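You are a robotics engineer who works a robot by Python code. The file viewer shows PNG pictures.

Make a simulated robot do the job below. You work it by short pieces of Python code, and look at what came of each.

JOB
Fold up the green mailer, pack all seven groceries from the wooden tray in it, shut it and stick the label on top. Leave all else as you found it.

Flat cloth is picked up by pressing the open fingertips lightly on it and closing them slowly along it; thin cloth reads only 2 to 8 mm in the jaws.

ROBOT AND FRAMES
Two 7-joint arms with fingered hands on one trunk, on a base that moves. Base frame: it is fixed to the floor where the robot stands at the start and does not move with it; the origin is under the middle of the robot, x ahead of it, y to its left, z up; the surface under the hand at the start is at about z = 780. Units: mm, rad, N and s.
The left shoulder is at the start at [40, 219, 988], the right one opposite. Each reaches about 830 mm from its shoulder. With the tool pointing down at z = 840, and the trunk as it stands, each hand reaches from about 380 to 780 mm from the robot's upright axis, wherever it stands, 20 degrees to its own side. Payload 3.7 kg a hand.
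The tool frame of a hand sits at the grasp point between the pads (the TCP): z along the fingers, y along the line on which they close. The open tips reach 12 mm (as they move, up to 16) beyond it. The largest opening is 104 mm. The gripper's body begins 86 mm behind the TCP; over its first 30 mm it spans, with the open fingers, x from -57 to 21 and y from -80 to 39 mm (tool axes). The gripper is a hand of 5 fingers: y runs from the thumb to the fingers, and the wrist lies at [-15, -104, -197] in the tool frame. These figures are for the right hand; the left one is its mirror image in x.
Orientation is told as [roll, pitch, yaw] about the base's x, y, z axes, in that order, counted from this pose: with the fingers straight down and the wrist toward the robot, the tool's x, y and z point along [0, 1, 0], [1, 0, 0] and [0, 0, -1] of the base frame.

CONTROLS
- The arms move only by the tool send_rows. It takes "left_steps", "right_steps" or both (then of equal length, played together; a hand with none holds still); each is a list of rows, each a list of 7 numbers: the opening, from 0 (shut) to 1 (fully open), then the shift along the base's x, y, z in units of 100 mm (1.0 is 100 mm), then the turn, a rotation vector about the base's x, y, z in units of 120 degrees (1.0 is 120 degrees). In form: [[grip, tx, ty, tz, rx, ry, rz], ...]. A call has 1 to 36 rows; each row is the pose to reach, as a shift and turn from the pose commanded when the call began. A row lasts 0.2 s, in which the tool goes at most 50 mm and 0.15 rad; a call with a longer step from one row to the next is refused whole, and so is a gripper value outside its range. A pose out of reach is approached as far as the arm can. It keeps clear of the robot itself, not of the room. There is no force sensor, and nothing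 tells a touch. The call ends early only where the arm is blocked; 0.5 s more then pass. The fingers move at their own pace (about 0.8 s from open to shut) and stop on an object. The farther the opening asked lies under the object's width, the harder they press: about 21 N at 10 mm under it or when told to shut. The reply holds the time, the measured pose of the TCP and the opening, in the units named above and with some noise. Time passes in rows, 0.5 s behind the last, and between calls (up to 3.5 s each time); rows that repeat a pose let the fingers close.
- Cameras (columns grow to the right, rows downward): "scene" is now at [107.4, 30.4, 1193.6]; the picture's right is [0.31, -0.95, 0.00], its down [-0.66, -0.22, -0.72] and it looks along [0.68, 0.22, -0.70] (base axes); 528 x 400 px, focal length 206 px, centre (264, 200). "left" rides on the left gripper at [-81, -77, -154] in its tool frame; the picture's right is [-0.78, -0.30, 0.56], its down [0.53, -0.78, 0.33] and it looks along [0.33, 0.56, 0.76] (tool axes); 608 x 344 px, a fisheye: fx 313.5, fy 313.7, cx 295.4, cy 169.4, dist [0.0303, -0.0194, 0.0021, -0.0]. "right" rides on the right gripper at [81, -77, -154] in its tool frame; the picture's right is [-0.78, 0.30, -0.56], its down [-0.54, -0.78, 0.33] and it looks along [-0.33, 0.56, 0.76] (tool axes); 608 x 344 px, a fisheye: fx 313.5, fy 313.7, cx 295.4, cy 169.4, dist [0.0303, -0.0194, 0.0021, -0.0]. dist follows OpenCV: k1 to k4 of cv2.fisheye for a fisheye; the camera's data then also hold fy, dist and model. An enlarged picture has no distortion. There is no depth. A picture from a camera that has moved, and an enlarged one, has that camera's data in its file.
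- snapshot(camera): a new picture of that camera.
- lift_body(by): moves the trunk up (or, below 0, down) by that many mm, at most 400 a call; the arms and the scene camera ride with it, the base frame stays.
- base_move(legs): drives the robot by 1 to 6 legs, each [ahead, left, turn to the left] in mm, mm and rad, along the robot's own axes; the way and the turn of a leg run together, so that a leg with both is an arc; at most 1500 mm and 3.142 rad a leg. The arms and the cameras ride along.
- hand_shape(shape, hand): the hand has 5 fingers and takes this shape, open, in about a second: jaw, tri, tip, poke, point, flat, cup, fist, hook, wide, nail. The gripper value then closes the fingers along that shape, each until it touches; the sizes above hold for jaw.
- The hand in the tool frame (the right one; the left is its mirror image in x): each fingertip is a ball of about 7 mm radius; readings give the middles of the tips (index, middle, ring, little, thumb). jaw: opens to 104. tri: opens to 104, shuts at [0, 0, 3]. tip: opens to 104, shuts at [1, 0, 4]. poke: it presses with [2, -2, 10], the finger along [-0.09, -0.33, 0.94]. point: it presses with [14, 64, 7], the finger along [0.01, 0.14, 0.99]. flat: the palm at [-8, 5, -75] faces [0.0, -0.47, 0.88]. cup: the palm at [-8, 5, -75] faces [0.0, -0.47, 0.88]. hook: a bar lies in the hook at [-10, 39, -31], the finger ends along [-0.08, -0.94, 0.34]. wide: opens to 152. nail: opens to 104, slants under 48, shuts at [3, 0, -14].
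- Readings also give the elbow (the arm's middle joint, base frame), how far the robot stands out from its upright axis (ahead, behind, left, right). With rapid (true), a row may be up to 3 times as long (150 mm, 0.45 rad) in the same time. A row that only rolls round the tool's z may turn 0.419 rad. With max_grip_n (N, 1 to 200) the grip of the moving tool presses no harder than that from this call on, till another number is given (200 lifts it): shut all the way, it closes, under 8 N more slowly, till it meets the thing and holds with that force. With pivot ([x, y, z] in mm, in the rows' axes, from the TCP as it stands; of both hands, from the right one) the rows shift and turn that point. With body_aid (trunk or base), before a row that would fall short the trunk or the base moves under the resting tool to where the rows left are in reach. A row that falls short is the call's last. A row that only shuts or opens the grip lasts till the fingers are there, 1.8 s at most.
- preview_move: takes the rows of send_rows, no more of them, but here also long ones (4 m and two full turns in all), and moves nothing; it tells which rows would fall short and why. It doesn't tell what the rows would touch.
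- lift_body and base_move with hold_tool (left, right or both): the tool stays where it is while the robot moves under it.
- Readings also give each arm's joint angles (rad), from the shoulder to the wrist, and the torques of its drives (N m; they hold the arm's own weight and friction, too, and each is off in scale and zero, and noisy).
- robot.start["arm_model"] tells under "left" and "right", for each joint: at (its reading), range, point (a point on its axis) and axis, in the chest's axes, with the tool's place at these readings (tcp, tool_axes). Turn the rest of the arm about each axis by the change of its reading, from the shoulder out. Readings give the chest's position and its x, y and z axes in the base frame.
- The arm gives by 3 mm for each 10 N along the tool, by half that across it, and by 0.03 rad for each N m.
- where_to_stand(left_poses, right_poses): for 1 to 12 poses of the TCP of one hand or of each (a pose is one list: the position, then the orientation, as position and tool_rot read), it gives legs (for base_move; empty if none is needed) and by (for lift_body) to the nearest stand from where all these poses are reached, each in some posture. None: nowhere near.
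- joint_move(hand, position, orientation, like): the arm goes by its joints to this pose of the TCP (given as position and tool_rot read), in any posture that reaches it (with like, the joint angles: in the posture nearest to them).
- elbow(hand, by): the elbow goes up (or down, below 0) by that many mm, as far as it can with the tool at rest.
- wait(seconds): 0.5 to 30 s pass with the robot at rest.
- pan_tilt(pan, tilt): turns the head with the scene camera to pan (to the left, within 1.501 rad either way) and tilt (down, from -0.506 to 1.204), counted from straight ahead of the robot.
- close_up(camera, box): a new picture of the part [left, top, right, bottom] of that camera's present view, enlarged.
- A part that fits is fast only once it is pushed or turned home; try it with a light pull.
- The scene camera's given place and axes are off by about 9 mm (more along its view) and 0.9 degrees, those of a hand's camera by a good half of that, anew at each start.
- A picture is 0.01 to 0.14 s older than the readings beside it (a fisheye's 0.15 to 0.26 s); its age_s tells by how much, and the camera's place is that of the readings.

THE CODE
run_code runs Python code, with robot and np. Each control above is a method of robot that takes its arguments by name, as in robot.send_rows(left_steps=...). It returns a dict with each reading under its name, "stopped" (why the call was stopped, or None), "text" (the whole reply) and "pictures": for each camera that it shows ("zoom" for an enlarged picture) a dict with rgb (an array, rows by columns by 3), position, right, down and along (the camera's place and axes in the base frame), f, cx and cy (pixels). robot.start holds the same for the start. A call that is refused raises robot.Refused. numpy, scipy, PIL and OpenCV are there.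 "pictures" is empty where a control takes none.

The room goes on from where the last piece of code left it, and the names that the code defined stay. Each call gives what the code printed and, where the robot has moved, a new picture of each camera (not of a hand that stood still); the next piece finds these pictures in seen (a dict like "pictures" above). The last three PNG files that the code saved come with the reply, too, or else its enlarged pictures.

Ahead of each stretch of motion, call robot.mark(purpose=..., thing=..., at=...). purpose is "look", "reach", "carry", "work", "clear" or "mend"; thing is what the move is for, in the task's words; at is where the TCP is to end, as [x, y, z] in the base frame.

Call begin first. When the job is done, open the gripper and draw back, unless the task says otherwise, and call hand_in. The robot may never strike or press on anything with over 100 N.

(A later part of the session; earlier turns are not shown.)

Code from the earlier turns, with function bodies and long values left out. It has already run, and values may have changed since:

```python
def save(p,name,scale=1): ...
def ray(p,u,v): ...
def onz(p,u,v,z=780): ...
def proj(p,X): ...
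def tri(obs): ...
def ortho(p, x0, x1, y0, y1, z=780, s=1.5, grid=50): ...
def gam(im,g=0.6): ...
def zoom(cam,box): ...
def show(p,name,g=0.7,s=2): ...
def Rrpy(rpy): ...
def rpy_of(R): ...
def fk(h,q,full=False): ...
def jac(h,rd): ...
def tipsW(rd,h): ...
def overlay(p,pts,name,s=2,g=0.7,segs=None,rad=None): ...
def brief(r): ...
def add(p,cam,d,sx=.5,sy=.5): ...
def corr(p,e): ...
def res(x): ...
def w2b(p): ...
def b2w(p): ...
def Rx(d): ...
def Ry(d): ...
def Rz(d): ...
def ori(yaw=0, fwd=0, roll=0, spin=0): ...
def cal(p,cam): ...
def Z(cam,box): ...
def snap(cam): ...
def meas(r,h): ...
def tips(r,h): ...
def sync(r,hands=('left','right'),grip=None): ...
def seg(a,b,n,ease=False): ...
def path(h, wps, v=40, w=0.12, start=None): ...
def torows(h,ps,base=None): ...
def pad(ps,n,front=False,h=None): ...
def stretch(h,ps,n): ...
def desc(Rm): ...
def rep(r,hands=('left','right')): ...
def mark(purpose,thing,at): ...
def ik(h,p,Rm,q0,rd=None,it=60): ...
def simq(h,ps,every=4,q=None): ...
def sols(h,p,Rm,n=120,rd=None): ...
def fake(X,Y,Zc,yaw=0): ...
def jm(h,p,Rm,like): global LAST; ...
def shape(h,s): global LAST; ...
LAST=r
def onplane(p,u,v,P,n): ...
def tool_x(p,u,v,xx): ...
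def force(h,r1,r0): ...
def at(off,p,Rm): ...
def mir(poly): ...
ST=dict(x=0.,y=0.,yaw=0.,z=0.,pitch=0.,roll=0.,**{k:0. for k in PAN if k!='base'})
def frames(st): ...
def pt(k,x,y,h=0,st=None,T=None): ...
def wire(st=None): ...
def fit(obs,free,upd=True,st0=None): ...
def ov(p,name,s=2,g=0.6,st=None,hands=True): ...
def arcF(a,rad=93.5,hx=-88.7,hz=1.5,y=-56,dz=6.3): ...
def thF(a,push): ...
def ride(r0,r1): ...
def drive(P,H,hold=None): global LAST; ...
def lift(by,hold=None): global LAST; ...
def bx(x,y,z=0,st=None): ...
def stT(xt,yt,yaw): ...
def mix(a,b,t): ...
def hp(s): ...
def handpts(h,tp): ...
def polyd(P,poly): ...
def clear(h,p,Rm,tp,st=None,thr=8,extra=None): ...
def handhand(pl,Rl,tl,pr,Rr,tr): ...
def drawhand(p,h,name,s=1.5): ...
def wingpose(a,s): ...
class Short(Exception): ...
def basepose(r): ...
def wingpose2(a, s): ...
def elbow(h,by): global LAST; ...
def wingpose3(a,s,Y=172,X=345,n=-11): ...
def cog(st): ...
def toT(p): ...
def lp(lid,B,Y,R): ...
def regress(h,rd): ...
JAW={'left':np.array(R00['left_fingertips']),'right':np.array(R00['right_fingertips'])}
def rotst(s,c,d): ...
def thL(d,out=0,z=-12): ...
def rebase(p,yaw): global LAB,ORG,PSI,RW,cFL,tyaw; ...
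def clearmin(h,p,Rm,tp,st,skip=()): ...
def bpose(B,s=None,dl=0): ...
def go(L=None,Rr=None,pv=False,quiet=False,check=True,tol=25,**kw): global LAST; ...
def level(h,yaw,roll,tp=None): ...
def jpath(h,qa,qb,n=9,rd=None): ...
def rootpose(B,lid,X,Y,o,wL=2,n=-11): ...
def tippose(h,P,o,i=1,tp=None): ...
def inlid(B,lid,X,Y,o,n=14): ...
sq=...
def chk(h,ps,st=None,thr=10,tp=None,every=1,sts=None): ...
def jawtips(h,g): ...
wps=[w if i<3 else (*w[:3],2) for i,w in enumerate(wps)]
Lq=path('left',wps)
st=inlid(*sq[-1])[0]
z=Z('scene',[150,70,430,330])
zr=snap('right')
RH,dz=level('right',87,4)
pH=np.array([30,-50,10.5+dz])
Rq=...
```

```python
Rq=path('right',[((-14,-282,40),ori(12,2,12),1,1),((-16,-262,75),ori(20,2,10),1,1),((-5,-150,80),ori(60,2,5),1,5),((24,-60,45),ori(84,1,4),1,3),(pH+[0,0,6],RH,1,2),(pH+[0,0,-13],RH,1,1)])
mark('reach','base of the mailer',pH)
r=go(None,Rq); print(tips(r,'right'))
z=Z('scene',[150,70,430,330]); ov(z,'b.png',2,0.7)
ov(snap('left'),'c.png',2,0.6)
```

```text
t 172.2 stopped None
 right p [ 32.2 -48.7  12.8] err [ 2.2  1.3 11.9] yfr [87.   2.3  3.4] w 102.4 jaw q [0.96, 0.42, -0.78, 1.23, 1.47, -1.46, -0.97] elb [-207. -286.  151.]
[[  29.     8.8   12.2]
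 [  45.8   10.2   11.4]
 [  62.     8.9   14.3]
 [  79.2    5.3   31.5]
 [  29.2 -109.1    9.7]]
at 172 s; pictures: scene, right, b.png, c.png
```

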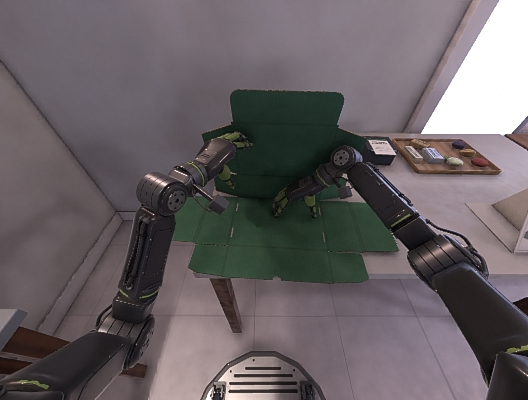

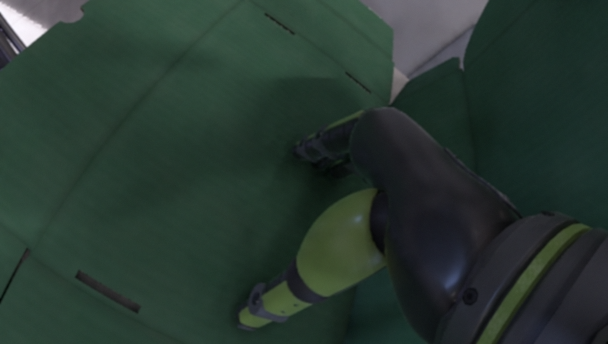

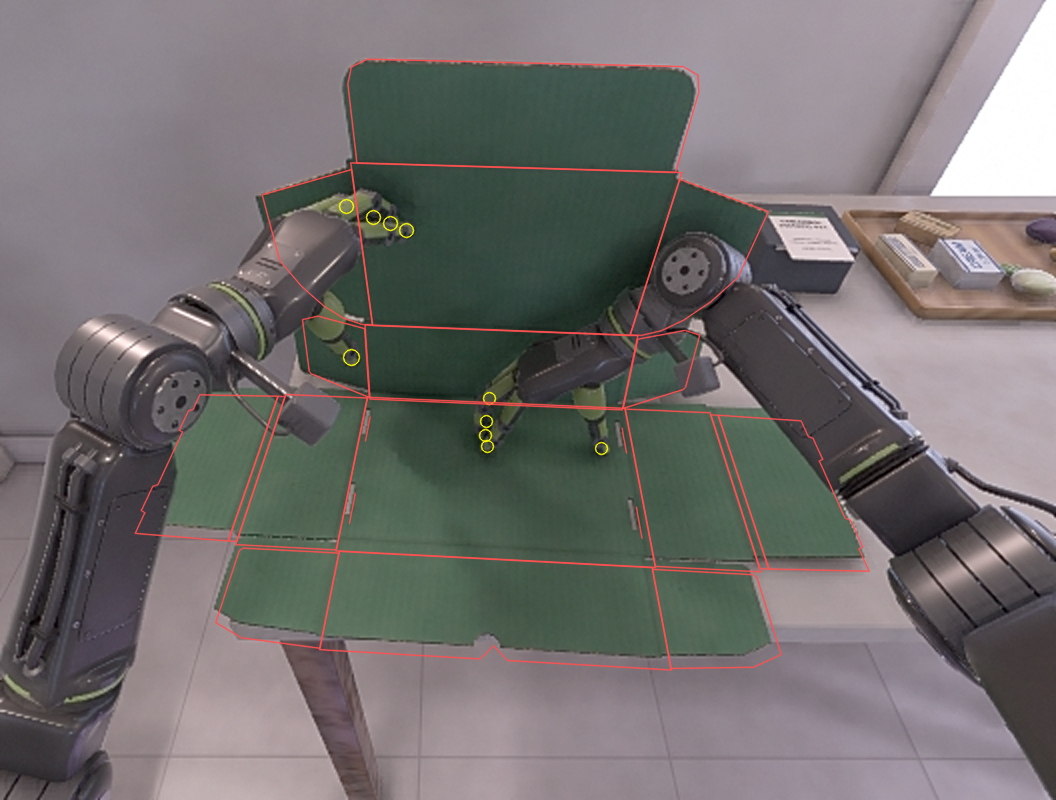

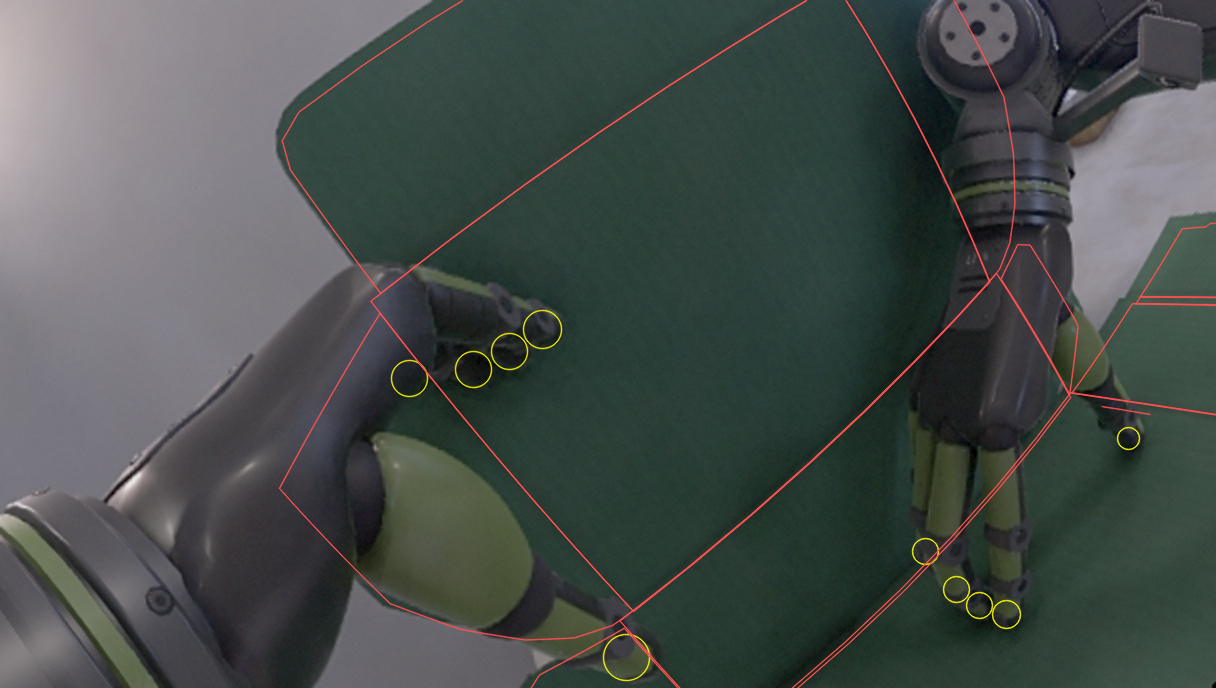

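```python
z=Z('scene',[170,180,410,300]); show(z,'a.png',0.55,2)
zr=Z('right',[0,0,344,344]); ov(zr,'c.png',1.6,0.6)
zl=Z('left',[440,30,608,198]); ov(zl,'b.png',1.6,0.6)
```

```text
at 172 s; pictures: a.png, c.png, b.png
```

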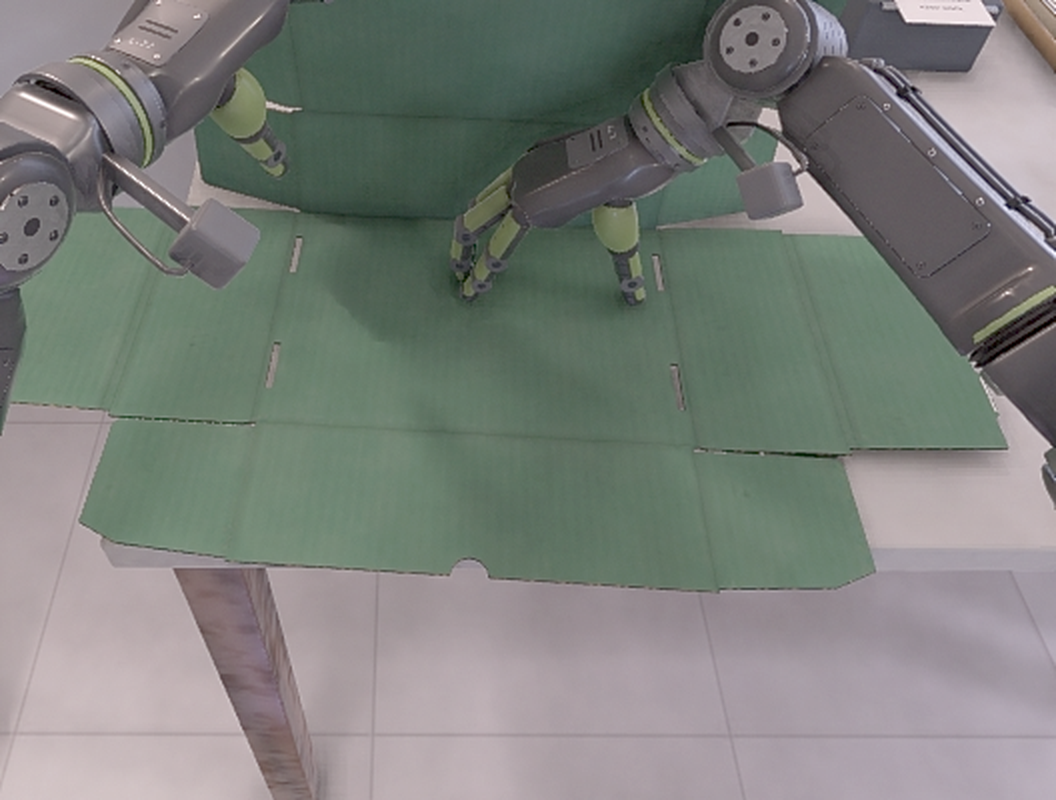

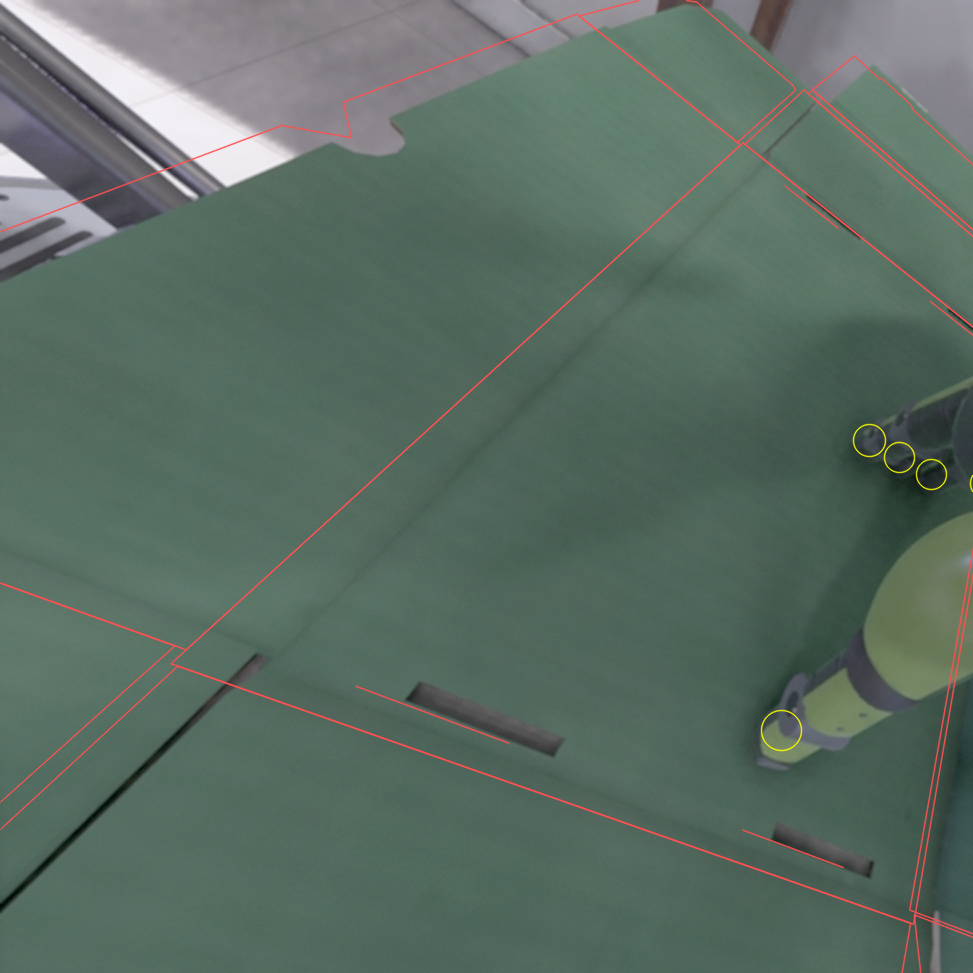

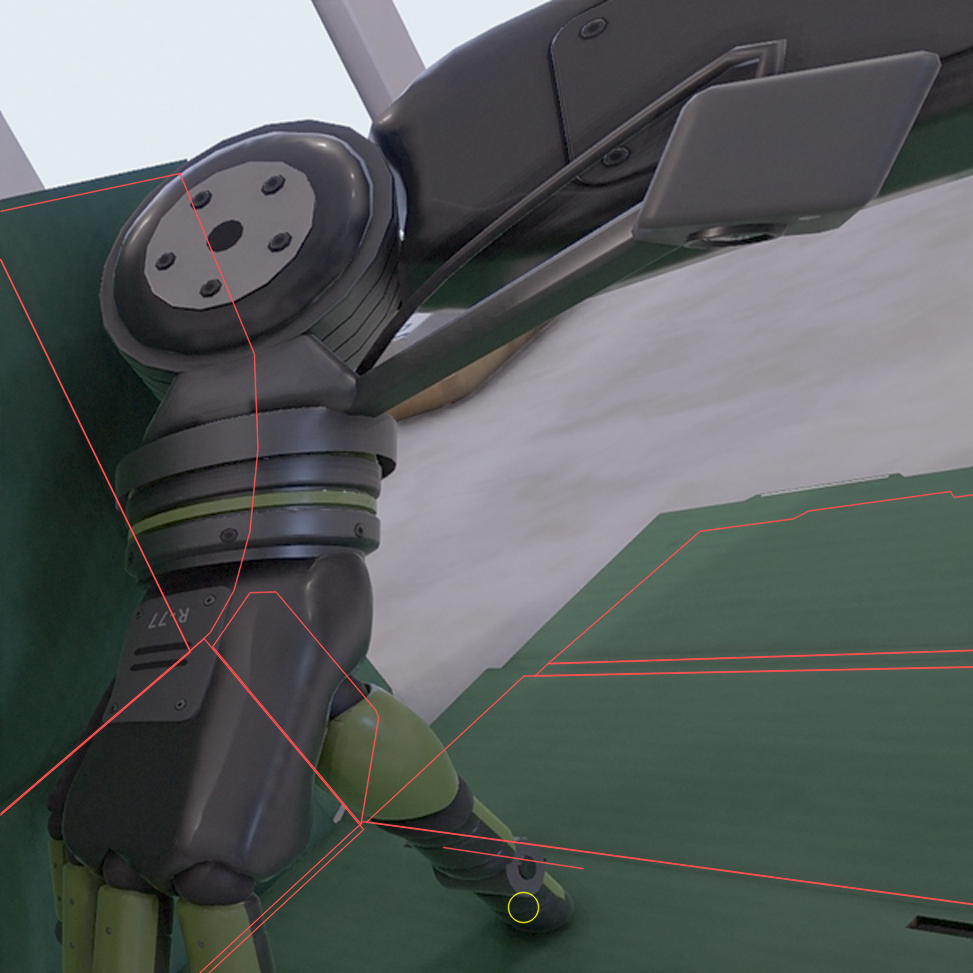

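```python
fit([(z,2,{'sRBf':(656,254),'sRBn':(661,292),'sRFf':(674,364),'sRFn':(682,410),'sLBf':(299,237),'sLBn':(293,273),'sLFf':(277,342),'sLFn':(269,388),'eFL1':(79,521),'eFR1':(874,571),'FWr':(718,592),'FWl':(226,561),'RIf':(1007,448),'ROf':(850,455),'ROb':(781,231),'notchL':(451,575),'notchR':(488,578),'lidLc':(300,110)}),(zr,1.6,{'sRFn':(413,690),'sRFf':(560,747),'sRBn':(777,831),'sRBf':(872,869),'notchR':(332,143),'notchL':(391,118)}),(zl,1.6,{'RIb':(660,513),'ROb':(487,669)})],['x','y','yaw','RO','RB','F','eFL','eFR','B'])
print(pt('RI',0,-334),pt('RO',0,-237),pt('F',-189,0),pt('F',-189,141),pt('F',-189,-141))
ov(z,'a.png',2,0.6)
```

```text
{'x': 14.3, 'y': 5.9, 'yaw': -3.8, 'RO': 2.3, 'RB': 1.8, 'F': -0.1, 'eFL': 0.0, 'eFR': 0.1, 'B': 82.3} res {'sRBf': 1.8, 'sRBn': 2.0, 'sRFf': 3.4, 'sRFn': 2.7, 'sLBf': 1.1, 'sLBn': 1.9, 'sLFf': 0.8, 'sLFn': 1.4, 'eFL1': 0.0, 'eFR1': 1.2, 'FWr': 1.1, 'FWl': 1.3, 'RIf': 2.6, 'ROf': 1.4, 'ROb': 2.5, 'notchL': 1.0, 'notchR': 0.8, 'lidLc': 2.0, 'RIb': 4.2}
[  -7.9 -327.    13.9] [  -1.5 -230.5    6.8] [-174.3   18.4    2.8] [-164.9  159.1    2.8] [-183.7 -122.3    2.8]
at 172 s; pictures: a.png
```

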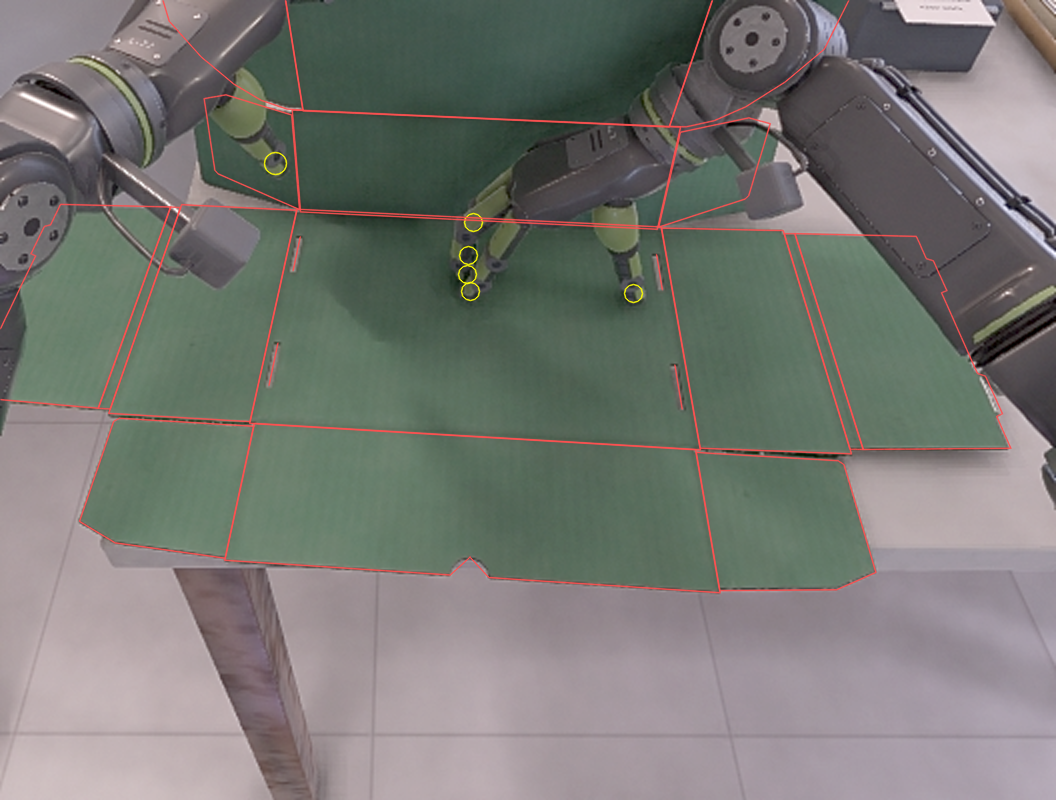

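```python
print('table edge',onz(z,950/2,548/2,0),onz(z,1030/2,549/2,0),onz(z,130/2,547/2,0),onz(z,101/2,538/2,0))
fit([(z,2,{'eBL0':(202,180)})],['eBL'])
def onF(a,rho,Y,o,n=-10.5):
    st=dict(ST,F=a);P=pt('F',-98.5-rho,Y,n-1.5,st=st);return (st,*tippose('left',P,o,i=2))
W0=[((-20,110,215),(-30,45,0)),((-130,70,150),(-30,45,0)),((-197,25,50),(-30,45,0)),((-200,10,-24),(-30,45,0)),((-167,8,-26),(-30,45,0)),((-166,8,-5),(-30,45,0)),((-164,8,14),(-30,45,0))]
wps=[]
for P,o in W0:
    p_,R_=tippose('left',P,o,i=2);wps.append((p_,R_,1));print(P,clear('left',p_,R_,JAW['left'],thr=14))
sqF=[(35,70,0,(-30,45,0),-16),(50,70,0,(-30,44,0),-13),(65,70,0,(-29,41,0)),(80,70,0,(-28,36,0)),(95,70,0,(-27,30,0)),(110,70,0,(-26,23,0)),(125,70,0,(-25,16,0)),(140,70,0,(-24,10,0))]
for a in sqF:
    st,p_,R_=onF(*a);wps.append((p_,R_,1,1));print(a[0],p_,clear('left',p_,R_,JAW['left'],st=st,thr=8),handhand(p_,R_,JAW['left'],*meas(LAST,'right'),JAW['right']))
Lq=path('left',wps)
simq('left',Lq,2);go(Lq,pv=True);
```

```text
table edge [-156.7 -264.8    0. ] [-157.3 -311.6    0. ] [-156.2  216.     0. ] [-150.7  234.3    0. ]
{'eBL': -19.6} res {'eBL0': 1.7}
(-20, 110, 215) []
(-130, 70, 150) []
(-197, 25, 50) []
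(-200, 10, -24) []
(-167, 8, -26) ['F:f1_6=2', 'F:f2_6=6', 'F:f3_7=2', 'table:f2_8=4']
(-166, 8, -5) ['F:f0_8=2', 'F:f1_7=-7', 'F:f2_7=-6', 'F:f3_8=-3', 'table:f2_8=3']
(-164, 8, 14) ['F:f0_8=1', 'F:f1_8=1', 'F:f2_8=4', 'table:f2_8=9']
35 [-199.6   13.4  -13.7] ['F:f1_6=0', 'F:f2_6=2', 'F:f3_7=-0'] (165, 'f2_8', 'f0_6')
50 [-188.7   13.     5.3] ['F:f1_6=3', 'F:f2_7=4', 'F:f3_8=1'] (153, 'f2_8', 'f0_5')
65 [-174.7   12.1   21.2] ['F:f1_7=5', 'F:f2_8=2', 'F:f3_8=1'] (137, 'f2_8', 'f0_3')
80 [-160.9   11.6   33.3] ['F:f1_8=6', 'F:f2_8=2', 'F:f3_8=4'] (120, 'f2_8', 'f0_3')
95 [-145.9   11.    42. ] ['F:f1_8=5', 'F:f2_8=2', 'F:f3_8=7'] (102, 'f2_8', 'f0_2')
110 [-130.4   10.2   47.1] ['F:f1_8=4', 'F:f2_8=2'] (84, 'f2_8', 'f0_3')
125 [-115.2    9.1   47.8] ['F:f1_8=3', 'F:f2_8=2'] (66, 'f2_8', 'f0_3')
140 [-101.2    7.6   43.4] ['F:f0_8=6', 'F:f1_8=1', 'F:f2_8=2'] (51, 'f2_8', 'f0_4')
0 [ 20.1 110.8 185.9] [0.39, 0.19, -0.26, 2.21, 0.42, -1.07, 0.03] 0.0 [-323.  324.   28.]
2 [-39.5 108.  177.1] [0.24, 0.2, -0.28, 2.41, 0.35, -1.12, 0.06] 0.0 [-368.  325.   11.]
3 [-69.3 106.6 172.8] [0.15, 0.2, -0.3, 2.48, 0.3, -1.13, 0.07] 0.045 [-393.  325.    4.]
4 [-96.8  96.6 156.5] [0.02, 0.18, -0.36, 2.48, 0.21, -1.08, 0.06] 0.157 [-434.  320.   -3.]
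5 [-124.3   86.6  140.3] [-0.13, 0.18, -0.42, 2.48, 0.11, -1.0, 0.04] 0.25 [-480.  318.   -4.]
6 [-151.8   76.6  124. ] [-0.28, 0.18, -0.49, 2.48, 0.01, -0.89, 0.02] 0.313 [-530.  317.    4.]
7 [-179.3   66.6  107.8] [-0.44, 0.18, -0.56, 2.48, -0.1, -0.76, -0.0] 0.334 [-578.  317.   19.]
8 [-196.    55.3   82.8] [-0.54, 0.18, -0.6, 2.48, -0.18, -0.61, -0.01] 0.217 [-608.  313.   32.]
9 [-212.8   44.1   57.8] [-0.64, 0.16, -0.63, 2.48, -0.25, -0.47, -0.01] 0.079 [-634.  309.   47.]
10 [-229.5   32.8   32.8] [-0.72, 0.14, -0.64, 2.44, -0.3, -0.33, -0.01] 0.0 [-656.  302.   62.]
12 [-247.8   14.1  -29.2] [-0.79, 0.09, -0.6, 2.22, -0.35, -0.07, -0.0] 0.0 [-673.  285.   75.]
14 [-216.3    4.6  -68.2] [-0.66, 0.05, -0.57, 2.05, -0.33, -0.03, 0.03] 0.0 [-641.  274.   48.]
16 [-213.3    4.6  -28.2] [-0.66, 0.06, -0.61, 2.19, -0.33, -0.17, 0.02] 0.0 [-641.  277.   49.]
18 [-188.7   13.     5.3] [-0.55, 0.08, -0.63, 2.29, -0.29, -0.37, 0.03] 0.0 [-612.  284.   31.]
20 [-160.9   11.6   33.3] [-0.39, -0.03, -0.66, 2.38, -0.27, -0.78, -0.02] 0.0 [-567.  246.   11.]
22 [-130.4   10.2   47.1] [-0.17, -0.24, -0.63, 2.34, -0.29, -1.26, -0.09] 0.0 [-494.  182.    6.]
24 [-101.2    7.6   43.4] [0.06, -0.37, -0.54, 2.17, -0.31, -1.57, -0.09] 0.001 [-424.  144.   19.]
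25 rows left hand would fall short: row 5, 6, 7, 8, 9, 10, 11, 12, 13 (row 5: joint 4 at its end (1 is at the shoulder); short by 29.0 mm and 0.0 rad; another posture of the arm reaches the last pose; with body_aid the robot looks for a place from which the rows are in reach)
at 172 s; pictures: scene
```

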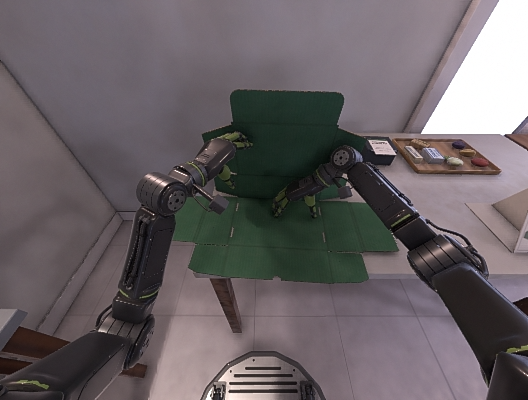

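```python
def onF(a,rho,Y,o,n=-9.5):
    st=dict(ST,F=a);P=pt('F',-98.5-rho,Y,n-1.5,st=st);return (st,*tippose('left',P,o,i=4))
W0=[((-70,90,100),(-22,50,0)),((-150,35,55),(-14,55,0)),((-198,5,22),(-10,58,0)),((-200,-8,-20),(-10,58,0)),((-168,-8,-22),(-10,58,0)),((-167,-8,-3),(-10,58,0)),((-165,-8,14),(-10,58,0))]
wps=[]
for P,o in W0:
    p_,R_=tippose('left',P,o,i=4);wps.append((p_,R_,1));print(P,clear('left',p_,R_,JAW['left'],thr=14))
sqF=[(35,70,-12,(-10,58,0),-15),(50,70,-10,(-10,57,0),-11),(65,70,-6,(-10,55,0)),(80,70,-2,(-10,53,0)),(95,70,2,(-10,51,0)),(110,70,6,(-10,50,0)),(125,70,10,(-10,49,0)),(140,70,12,(-10,48,0))]
for a in sqF:
    st,p_,R_=onF(*a);wps.append((p_,R_,1,1));print(a[0],p_,clear('left',p_,R_,JAW['left'],st=st,thr=8),handhand(p_,R_,JAW['left'],*meas(LAST,'right'),JAW['right']))
Lq=path('left',wps)
chk('left',Lq,every=2,thr=-20);go(Lq,pv=True);
```

```text
(-70, 90, 100) []
(-150, 35, 55) []
(-198, 5, 22) []
(-200, -8, -20) []
(-168, -8, -22) ['F:th8=-0', 'table:th10=5']
(-167, -8, -3) ['F:th9=-6', 'table:th10=4']
(-165, -8, 14) ['F:th10=3', 'table:th10=9']
35 [-121.7   -0.5   81.1] ['F:th8=-0'] (99, 'f1_8', 'palm')
50 [-108.2    0.5   99.3] ['F:th8=1'] (91, 'f1_8', 'palm')
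65 [-91.    3.2 111.1] ['F:th10=0'] (79, 'f0_8', 'palm')
80 [-72.3   5.8 117.8] ['F:th10=0'] (66, 'f0_8', 'palm')
95 [-52.3   8.3 119.9] ['F:th10=0'] (52, 'f0_8', 'palm')
110 [-32.9  10.9 117.7] ['F:th10=0'] (40, 'f0_8', 'palm')
125 [-14.5  13.6 110.8] ['F:th10=0'] (29, 'f0_8', 'palm')
140 [ 1.5 14.4 99.7] ['F:th10=0'] (20, 'f0_8', 'palm')
0 [ 21. 100. 176.]  [0.3, 0.1, -0.3, 2.2, 0.3, -1.0, 0.0] [-338.  306.   19.] []
2 [-36.  76. 147.]  [0.0, 0.0, -0.4, 2.4, -0.0, -0.9, 0.1] [-427.  264.   -6.] []
4 [-91.  43. 119.]  [-0.3, -0.1, -0.6, 2.4, -0.4, -0.6, 0.1] [-536.  211.    7.] []
6 [-144.   13.   89.]  [-0.7, -0.3, -0.6, 2.3, -0.8, -0.1, 0.1] [-639.  150.   76.] []
8 [-170.   -7.   53.] IK! [-0.9, -0.4, -0.6, 2.1, -0.3, 0.2, -0.4] [-668.  143.  105.] []
10 [-139.  -13.   30.] IK! [-0.7, -0.4, -0.6, 2.0, 0.1, 0.2, -0.7] [-634.  144.   75.] []
12 [-136.  -13.   66.] IK! [-0.7, -0.4, -0.6, 2.1, 0.3, 0.1, -1.0] [-639.  143.   79.] []
14 [-108.    1.   99.] IK! [-0.7, -0.4, -0.6, 2.2, -0.2, -0.1, -0.6] [-625.  143.   69.] []
16 [-72.   6. 118.]  [-0.3, -0.4, -0.6, 2.2, -0.8, -0.5, 0.2] [-539.  143.   29.] []
18 [-33.  11. 118.]  [-0.2, -0.4, -0.6, 2.1, -0.7, -0.6, 0.2] [-487.  144.   19.] []
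20 [  2.  14. 100.]  [-0.0, -0.4, -0.5, 2.0, -0.6, -0.6, 0.2] [-455.  148.   16.] []
21 rows every row is in reach
at 172 s; pictures: scene
```

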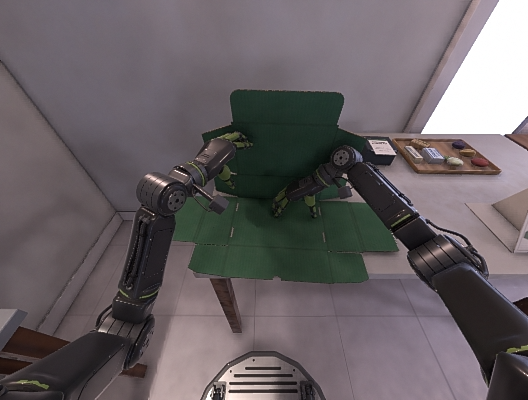

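```python
W0=[((-70,90,100),(-32,50,0)),((-150,45,55),(-34,55,0)),((-198,15,22),(-35,58,0)),((-200,2,-20),(-35,60,0)),((-168,0,-22),(-35,60,0)),((-167,0,-3),(-35,60,0)),((-165,0,14),(-35,60,0))]
wps=[]
for P,o in W0:
    p_,R_=tippose('left',P,o,i=4);wps.append((p_,R_,1));print(P,clear('left',p_,R_,JAW['left'],thr=14))
sqF=[(35,70,-8,(-33,59,0),-16),(50,70,-2,(-30,57,0),-12),(65,70,4,(-27,55,0)),(80,70,10,(-24,53,0)),(95,70,16,(-21,51,0)),(110,70,22,(-18,50,0)),(125,70,28,(-15,49,0)),(140,70,32,(-12,48,0))]
for a in sqF:
    st,p_,R_=onF(*a);wps.append((p_,R_,1,1));print(a[0],p_,clear('left',p_,R_,JAW['left'],st=st,thr=8),handhand(p_,R_,JAW['left'],*meas(LAST,'right'),JAW['right']))
Lq=path('left',wps[:5])
chk('left',path('left',wps),every=2,thr=-20)
t=go(path('left',wps),pv=True)['text']
if 'every row' in t:
    mark('reach','front wall of the mailer',Lq[-1][0])
    r=go(Lq);print(tips(r,'left'))
    z=Z('scene',[150,70,430,330]); ov(z,'b.png',2,0.7)
    ov(snap('left'),'c.png',2,0.6)
```

```text
(-70, 90, 100) []
(-150, 45, 55) []
(-198, 15, 22) []
(-200, 2, -20) []
(-168, 0, -22) ['F:th8=-1', 'table:th10=5']
(-167, 0, -3) ['F:th9=-7', 'table:th10=4']
(-165, 0, 14) ['F:th10=3', 'table:th10=9']
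35 [-127.1   -6.8   80.8] ['F:th8=2'] (95, 'f0_8', 'cam')
50 [-112.1   -1.3   98.7] ['F:th9=2'] (89, 'f0_8', 'cam')
65 [-93.4   4.2 111.1] ['F:th10=0'] (79, 'f1_8', 'palm')
80 [-74.    9.9 117.8] ['F:th10=0'] (68, 'f1_8', 'palm')
95 [-53.2  15.7 119.9] ['F:th10=0'] (55, 'f0_8', 'palm')
110 [-33.1  21.9 117.7] ['F:th10=0'] (44, 'f0_8', 'palm')
125 [-14.   28.4 110.8] ['F:th10=0'] (36, 'f0_8', 'palm')
140 [ 2.6 33.1 99.7] ['F:th10=0'] (32, 'f0_8', 'palm')
0 [ 20.  98. 176.]  [0.3, 0.2, -0.3, 2.2, 0.4, -1.0, 0.0] [-334.  318.   22.] []
2 [-39.  71. 147.]  [0.1, 0.1, -0.4, 2.3, 0.3, -0.8, -0.0] [-407.  306.   -1.] []
4 [-95.  41. 119.]  [-0.1, 0.1, -0.5, 2.4, 0.2, -0.6, -0.1] [-486.  298.   -6.] []
6 [-149.   12.   89.]  [-0.4, 0.1, -0.6, 2.4, 0.0, -0.4, -0.1] [-557.  295.    8.] []
8 [-176.   -8.   53.]  [-0.5, 0.1, -0.6, 2.2, -0.0, -0.1, -0.2] [-589.  296.   21.] []
10 [-146.  -16.   31.]  [-0.4, 0.1, -0.6, 2.1, 0.0, -0.0, -0.2] [-558.  292.    9.] []
12 [-143.  -16.   67.]  [-0.4, 0.1, -0.6, 2.2, 0.0, -0.2, -0.2] [-553.  283.    6.] []
14 [-112.   -1.   99.]  [-0.3, -0.0, -0.6, 2.3, -0.0, -0.4, -0.2] [-538.  244.    3.] []
16 [-74.  10. 118.]  [-0.2, -0.2, -0.5, 2.3, -0.1, -0.6, -0.2] [-510.  192.    5.] []
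18 [-33.  22. 118.]  [-0.1, -0.3, -0.5, 2.2, -0.2, -0.7, -0.2] [-482.  155.   14.] []
20 [  3.  33. 100.]  [-0.1, -0.4, -0.4, 2.1, -0.4, -0.6, -0.0] [-459.  147.   16.] []
21 rows every row is in reach

t 174.9 stopped None
 left p [-142.   -16.8   30.5] err [ 3.6 -0.8 -0.3] yfr [-34.9  60.2  -0.2] w 103.3 jaw q [-0.36, 0.11, -0.64, 2.1, -0.22, -0.05, 0.1] elb [-555.  293.    6.]
[[-119.9  -39.7   78.9]
 [-109.   -26.4   79.5]
 [-103.1  -10.9   81.9]
 [-108.2   11.5   89.9]
 [-166.7   -1.   -22.4]]
at 176 s; pictures: scene, right, left, b.png, c.png
```

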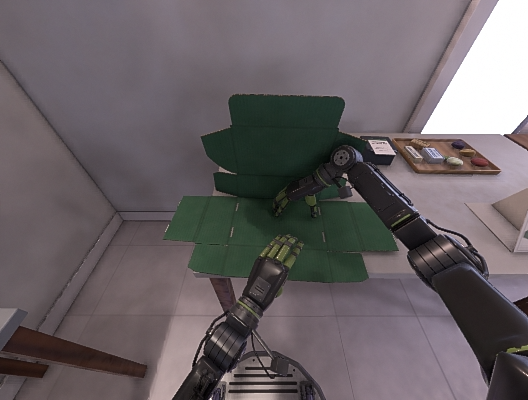

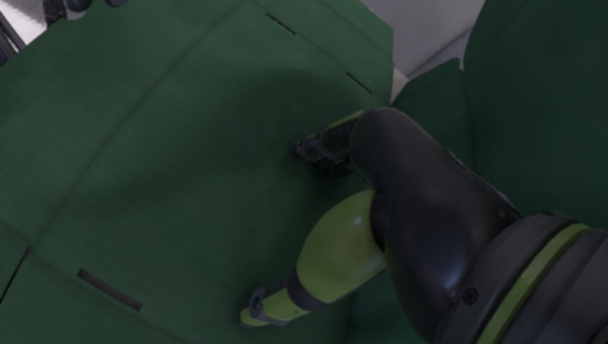

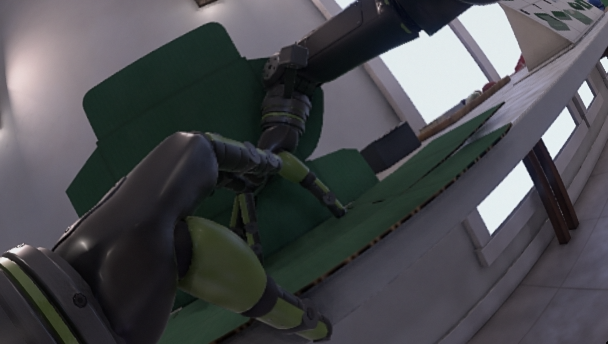

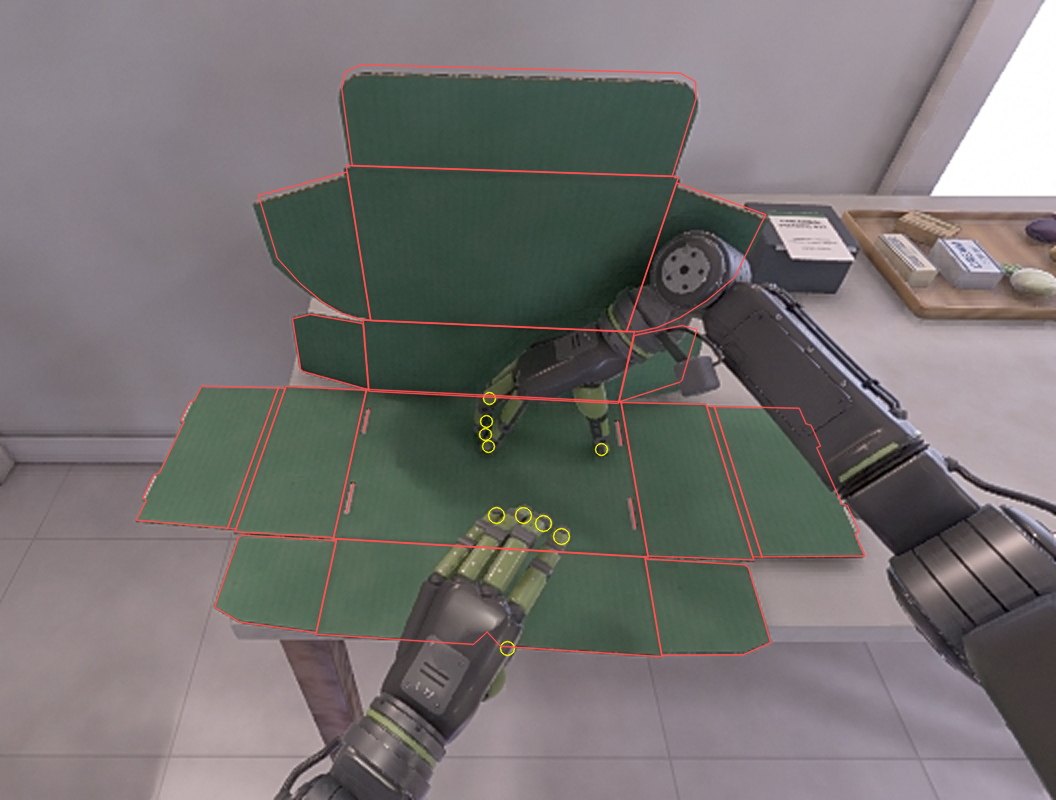

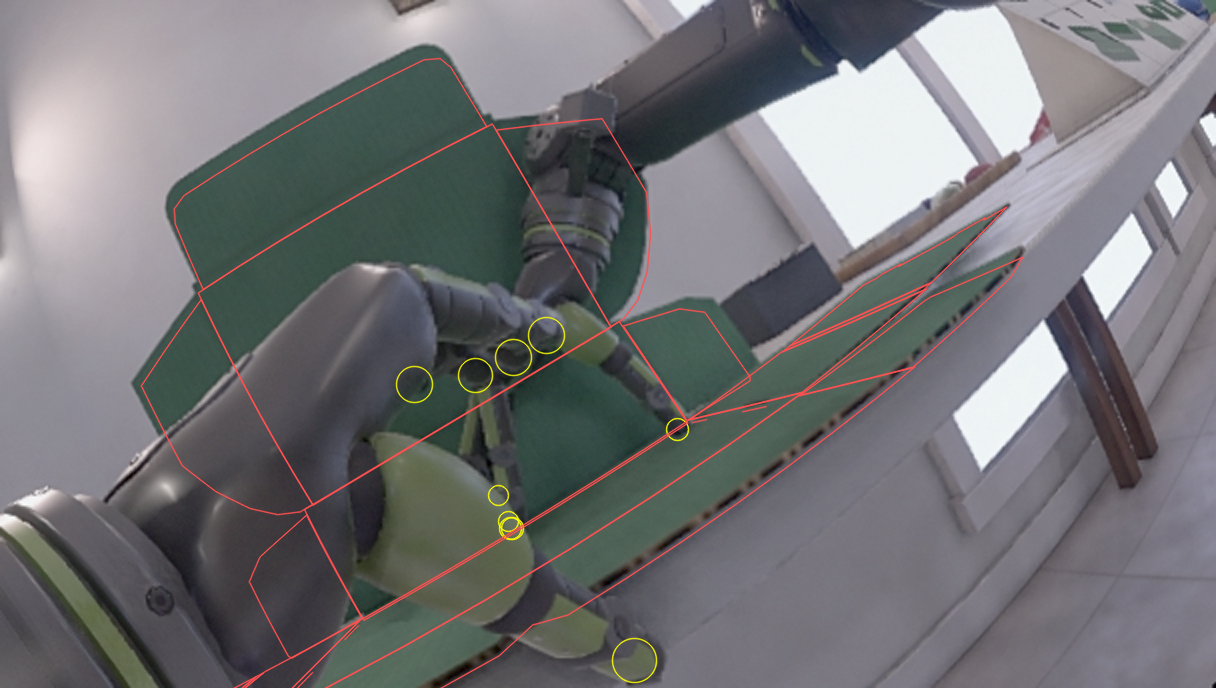

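```python
W1=[((-169,-20,-20),(-35,60,0)),((-168,-24,-3),(-35,60,0)),((-166,-24,14),(-35,60,0))]
wps=[(*tippose('left',P,o,i=4),1,1) for P,o in W1]
sqF=[(35,70,-38,(-33,59,0),-16),(50,70,-32,(-30,57,0),-12),(65,68,-20,(-27,55,0)),(80,66,-6,(-24,53,0)),(95,66,8,(-21,51,0)),(110,68,20,(-18,50,0)),(123,70,28,(-15,49,0)),(136,70,32,(-12,48,0))]
wps+=[(*onF(*a)[1:],1,1) for a in sqF]
Lq=path('left',wps)
mark('work','front wall of the mailer',Lq[-1][0])
r=go(Lq);print(tips(r,'left')[4],tips(r,'right'))
st=dict(ST,F=136)
z=Z('scene',[150,70,430,330]); ov(z,'b.png',2,0.7,st=st)
ov(snap('right'),'c.png',2,0.6,st=st)
```

```text
t 178.4 stopped None
 left p [ -2.4  32.3 106.3] err [-1.3 -1.1  3.5] yfr [-12.   48.1  -0.3] w 100.5 jaw q [0.17, 0.01, -0.68, 2.09, -0.6, -0.89, 0.58] elb [-392.  262.   -0.]
[-38.9  43.8  61.6] [[  29.5    8.5   10.9]
 [  46.1   10.6    9.1]
 [  62.5    8.5   13.2]
 [  79.6    5.    30.6]
 [  28.6 -108.2    8.4]]
at 179 s; pictures: scene, left, b.png, c.png
```

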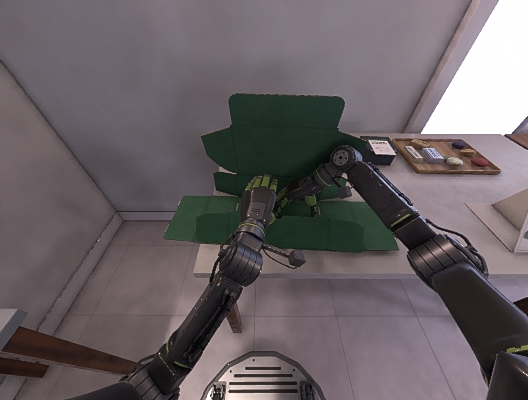

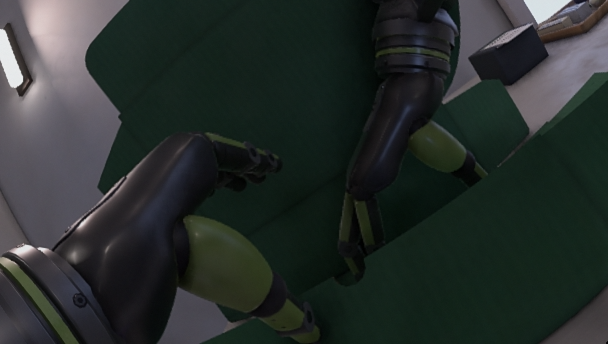

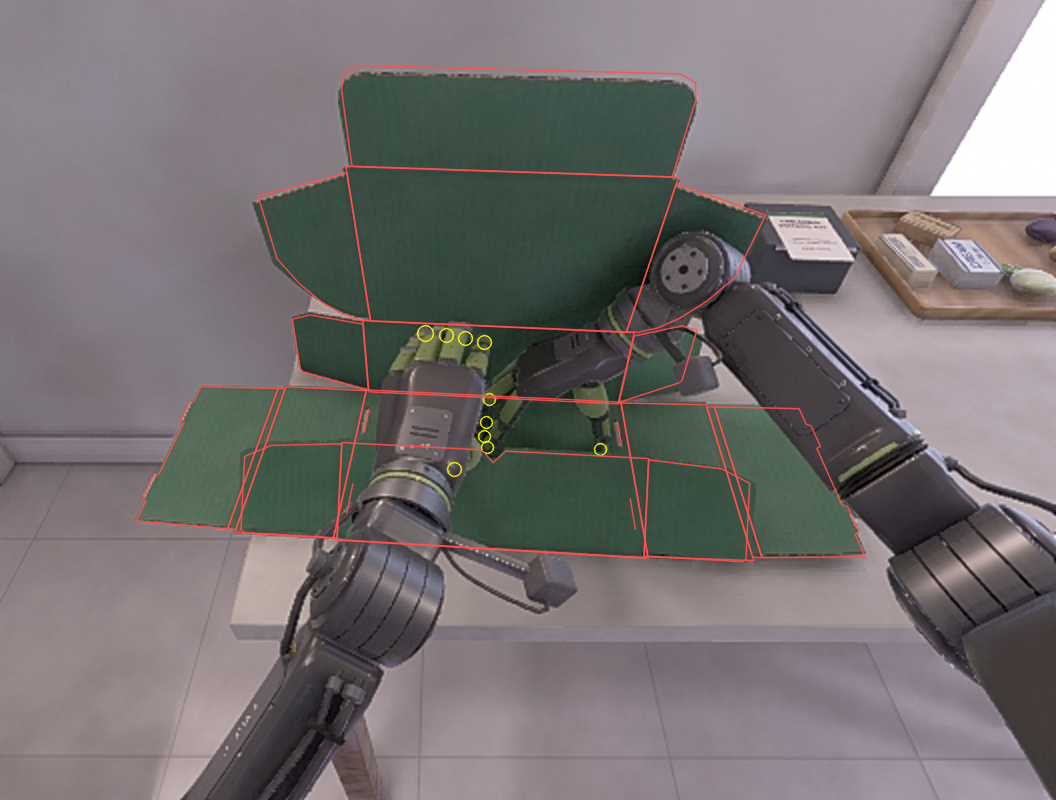

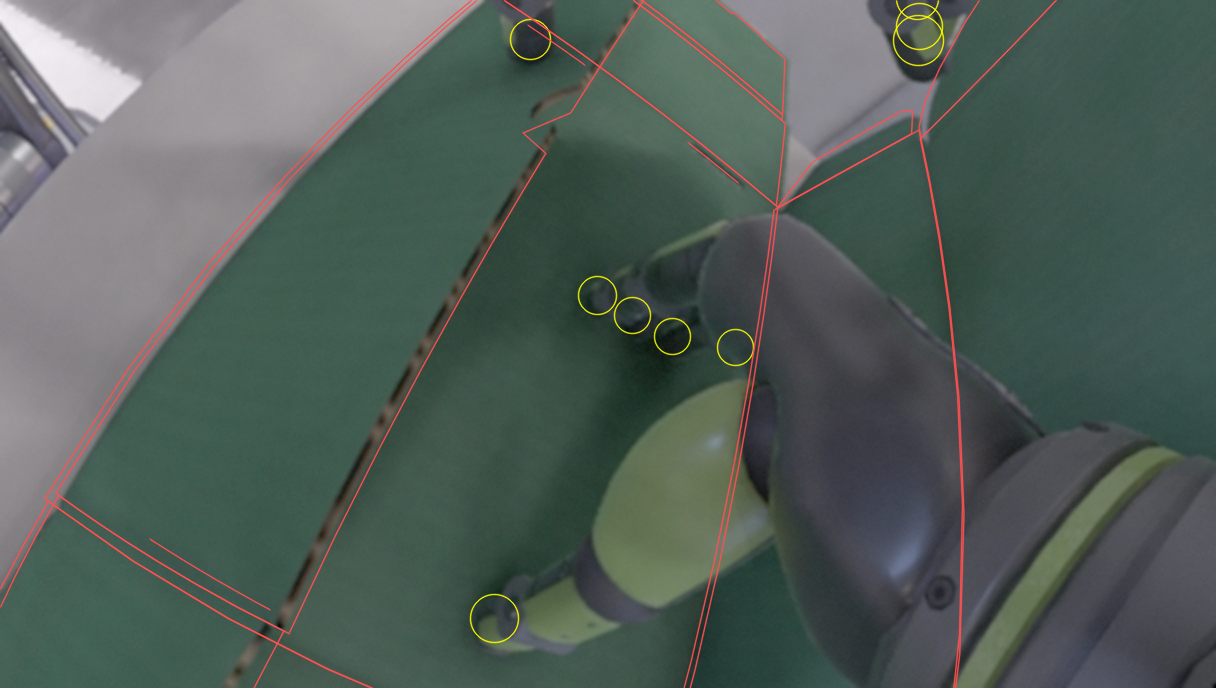

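```python
sq=[(120,70,34,(-16,49,0)),(103,68,38,(-20,50,0)),(86,66,44,(-24,50,0)),(68,66,52,(-28,50,0))]
Lq=path('left',[(*onF(*a)[1:],1,1) for a in sq])
mark('clear','front wall of the mailer',Lq[-1][0])
r=go(Lq);print(tips(r,'left')[4])
st=dict(ST,F=90)
z=Z('scene',[170,180,410,300]); ov(z,'b.png',2,0.7,st=st)
zr=Z('right',[0,0,344,344]);ov(zr,'c.png',1.6,0.6,st=st)
```

```text
t 180.4 stopped None
 left p [-83.4  48.9 105.3] err [-1.4 -0.4 -1. ] yfr [-28.2  50.1   0. ] w 103.2 jaw q [0.11, 0.4, -0.77, 2.37, -0.36, -0.77, 0.66] elb [-411.  382.   18.]
[-114.6   66.7   59.1]
at 181 s; pictures: scene, left, b.png, c.png
```

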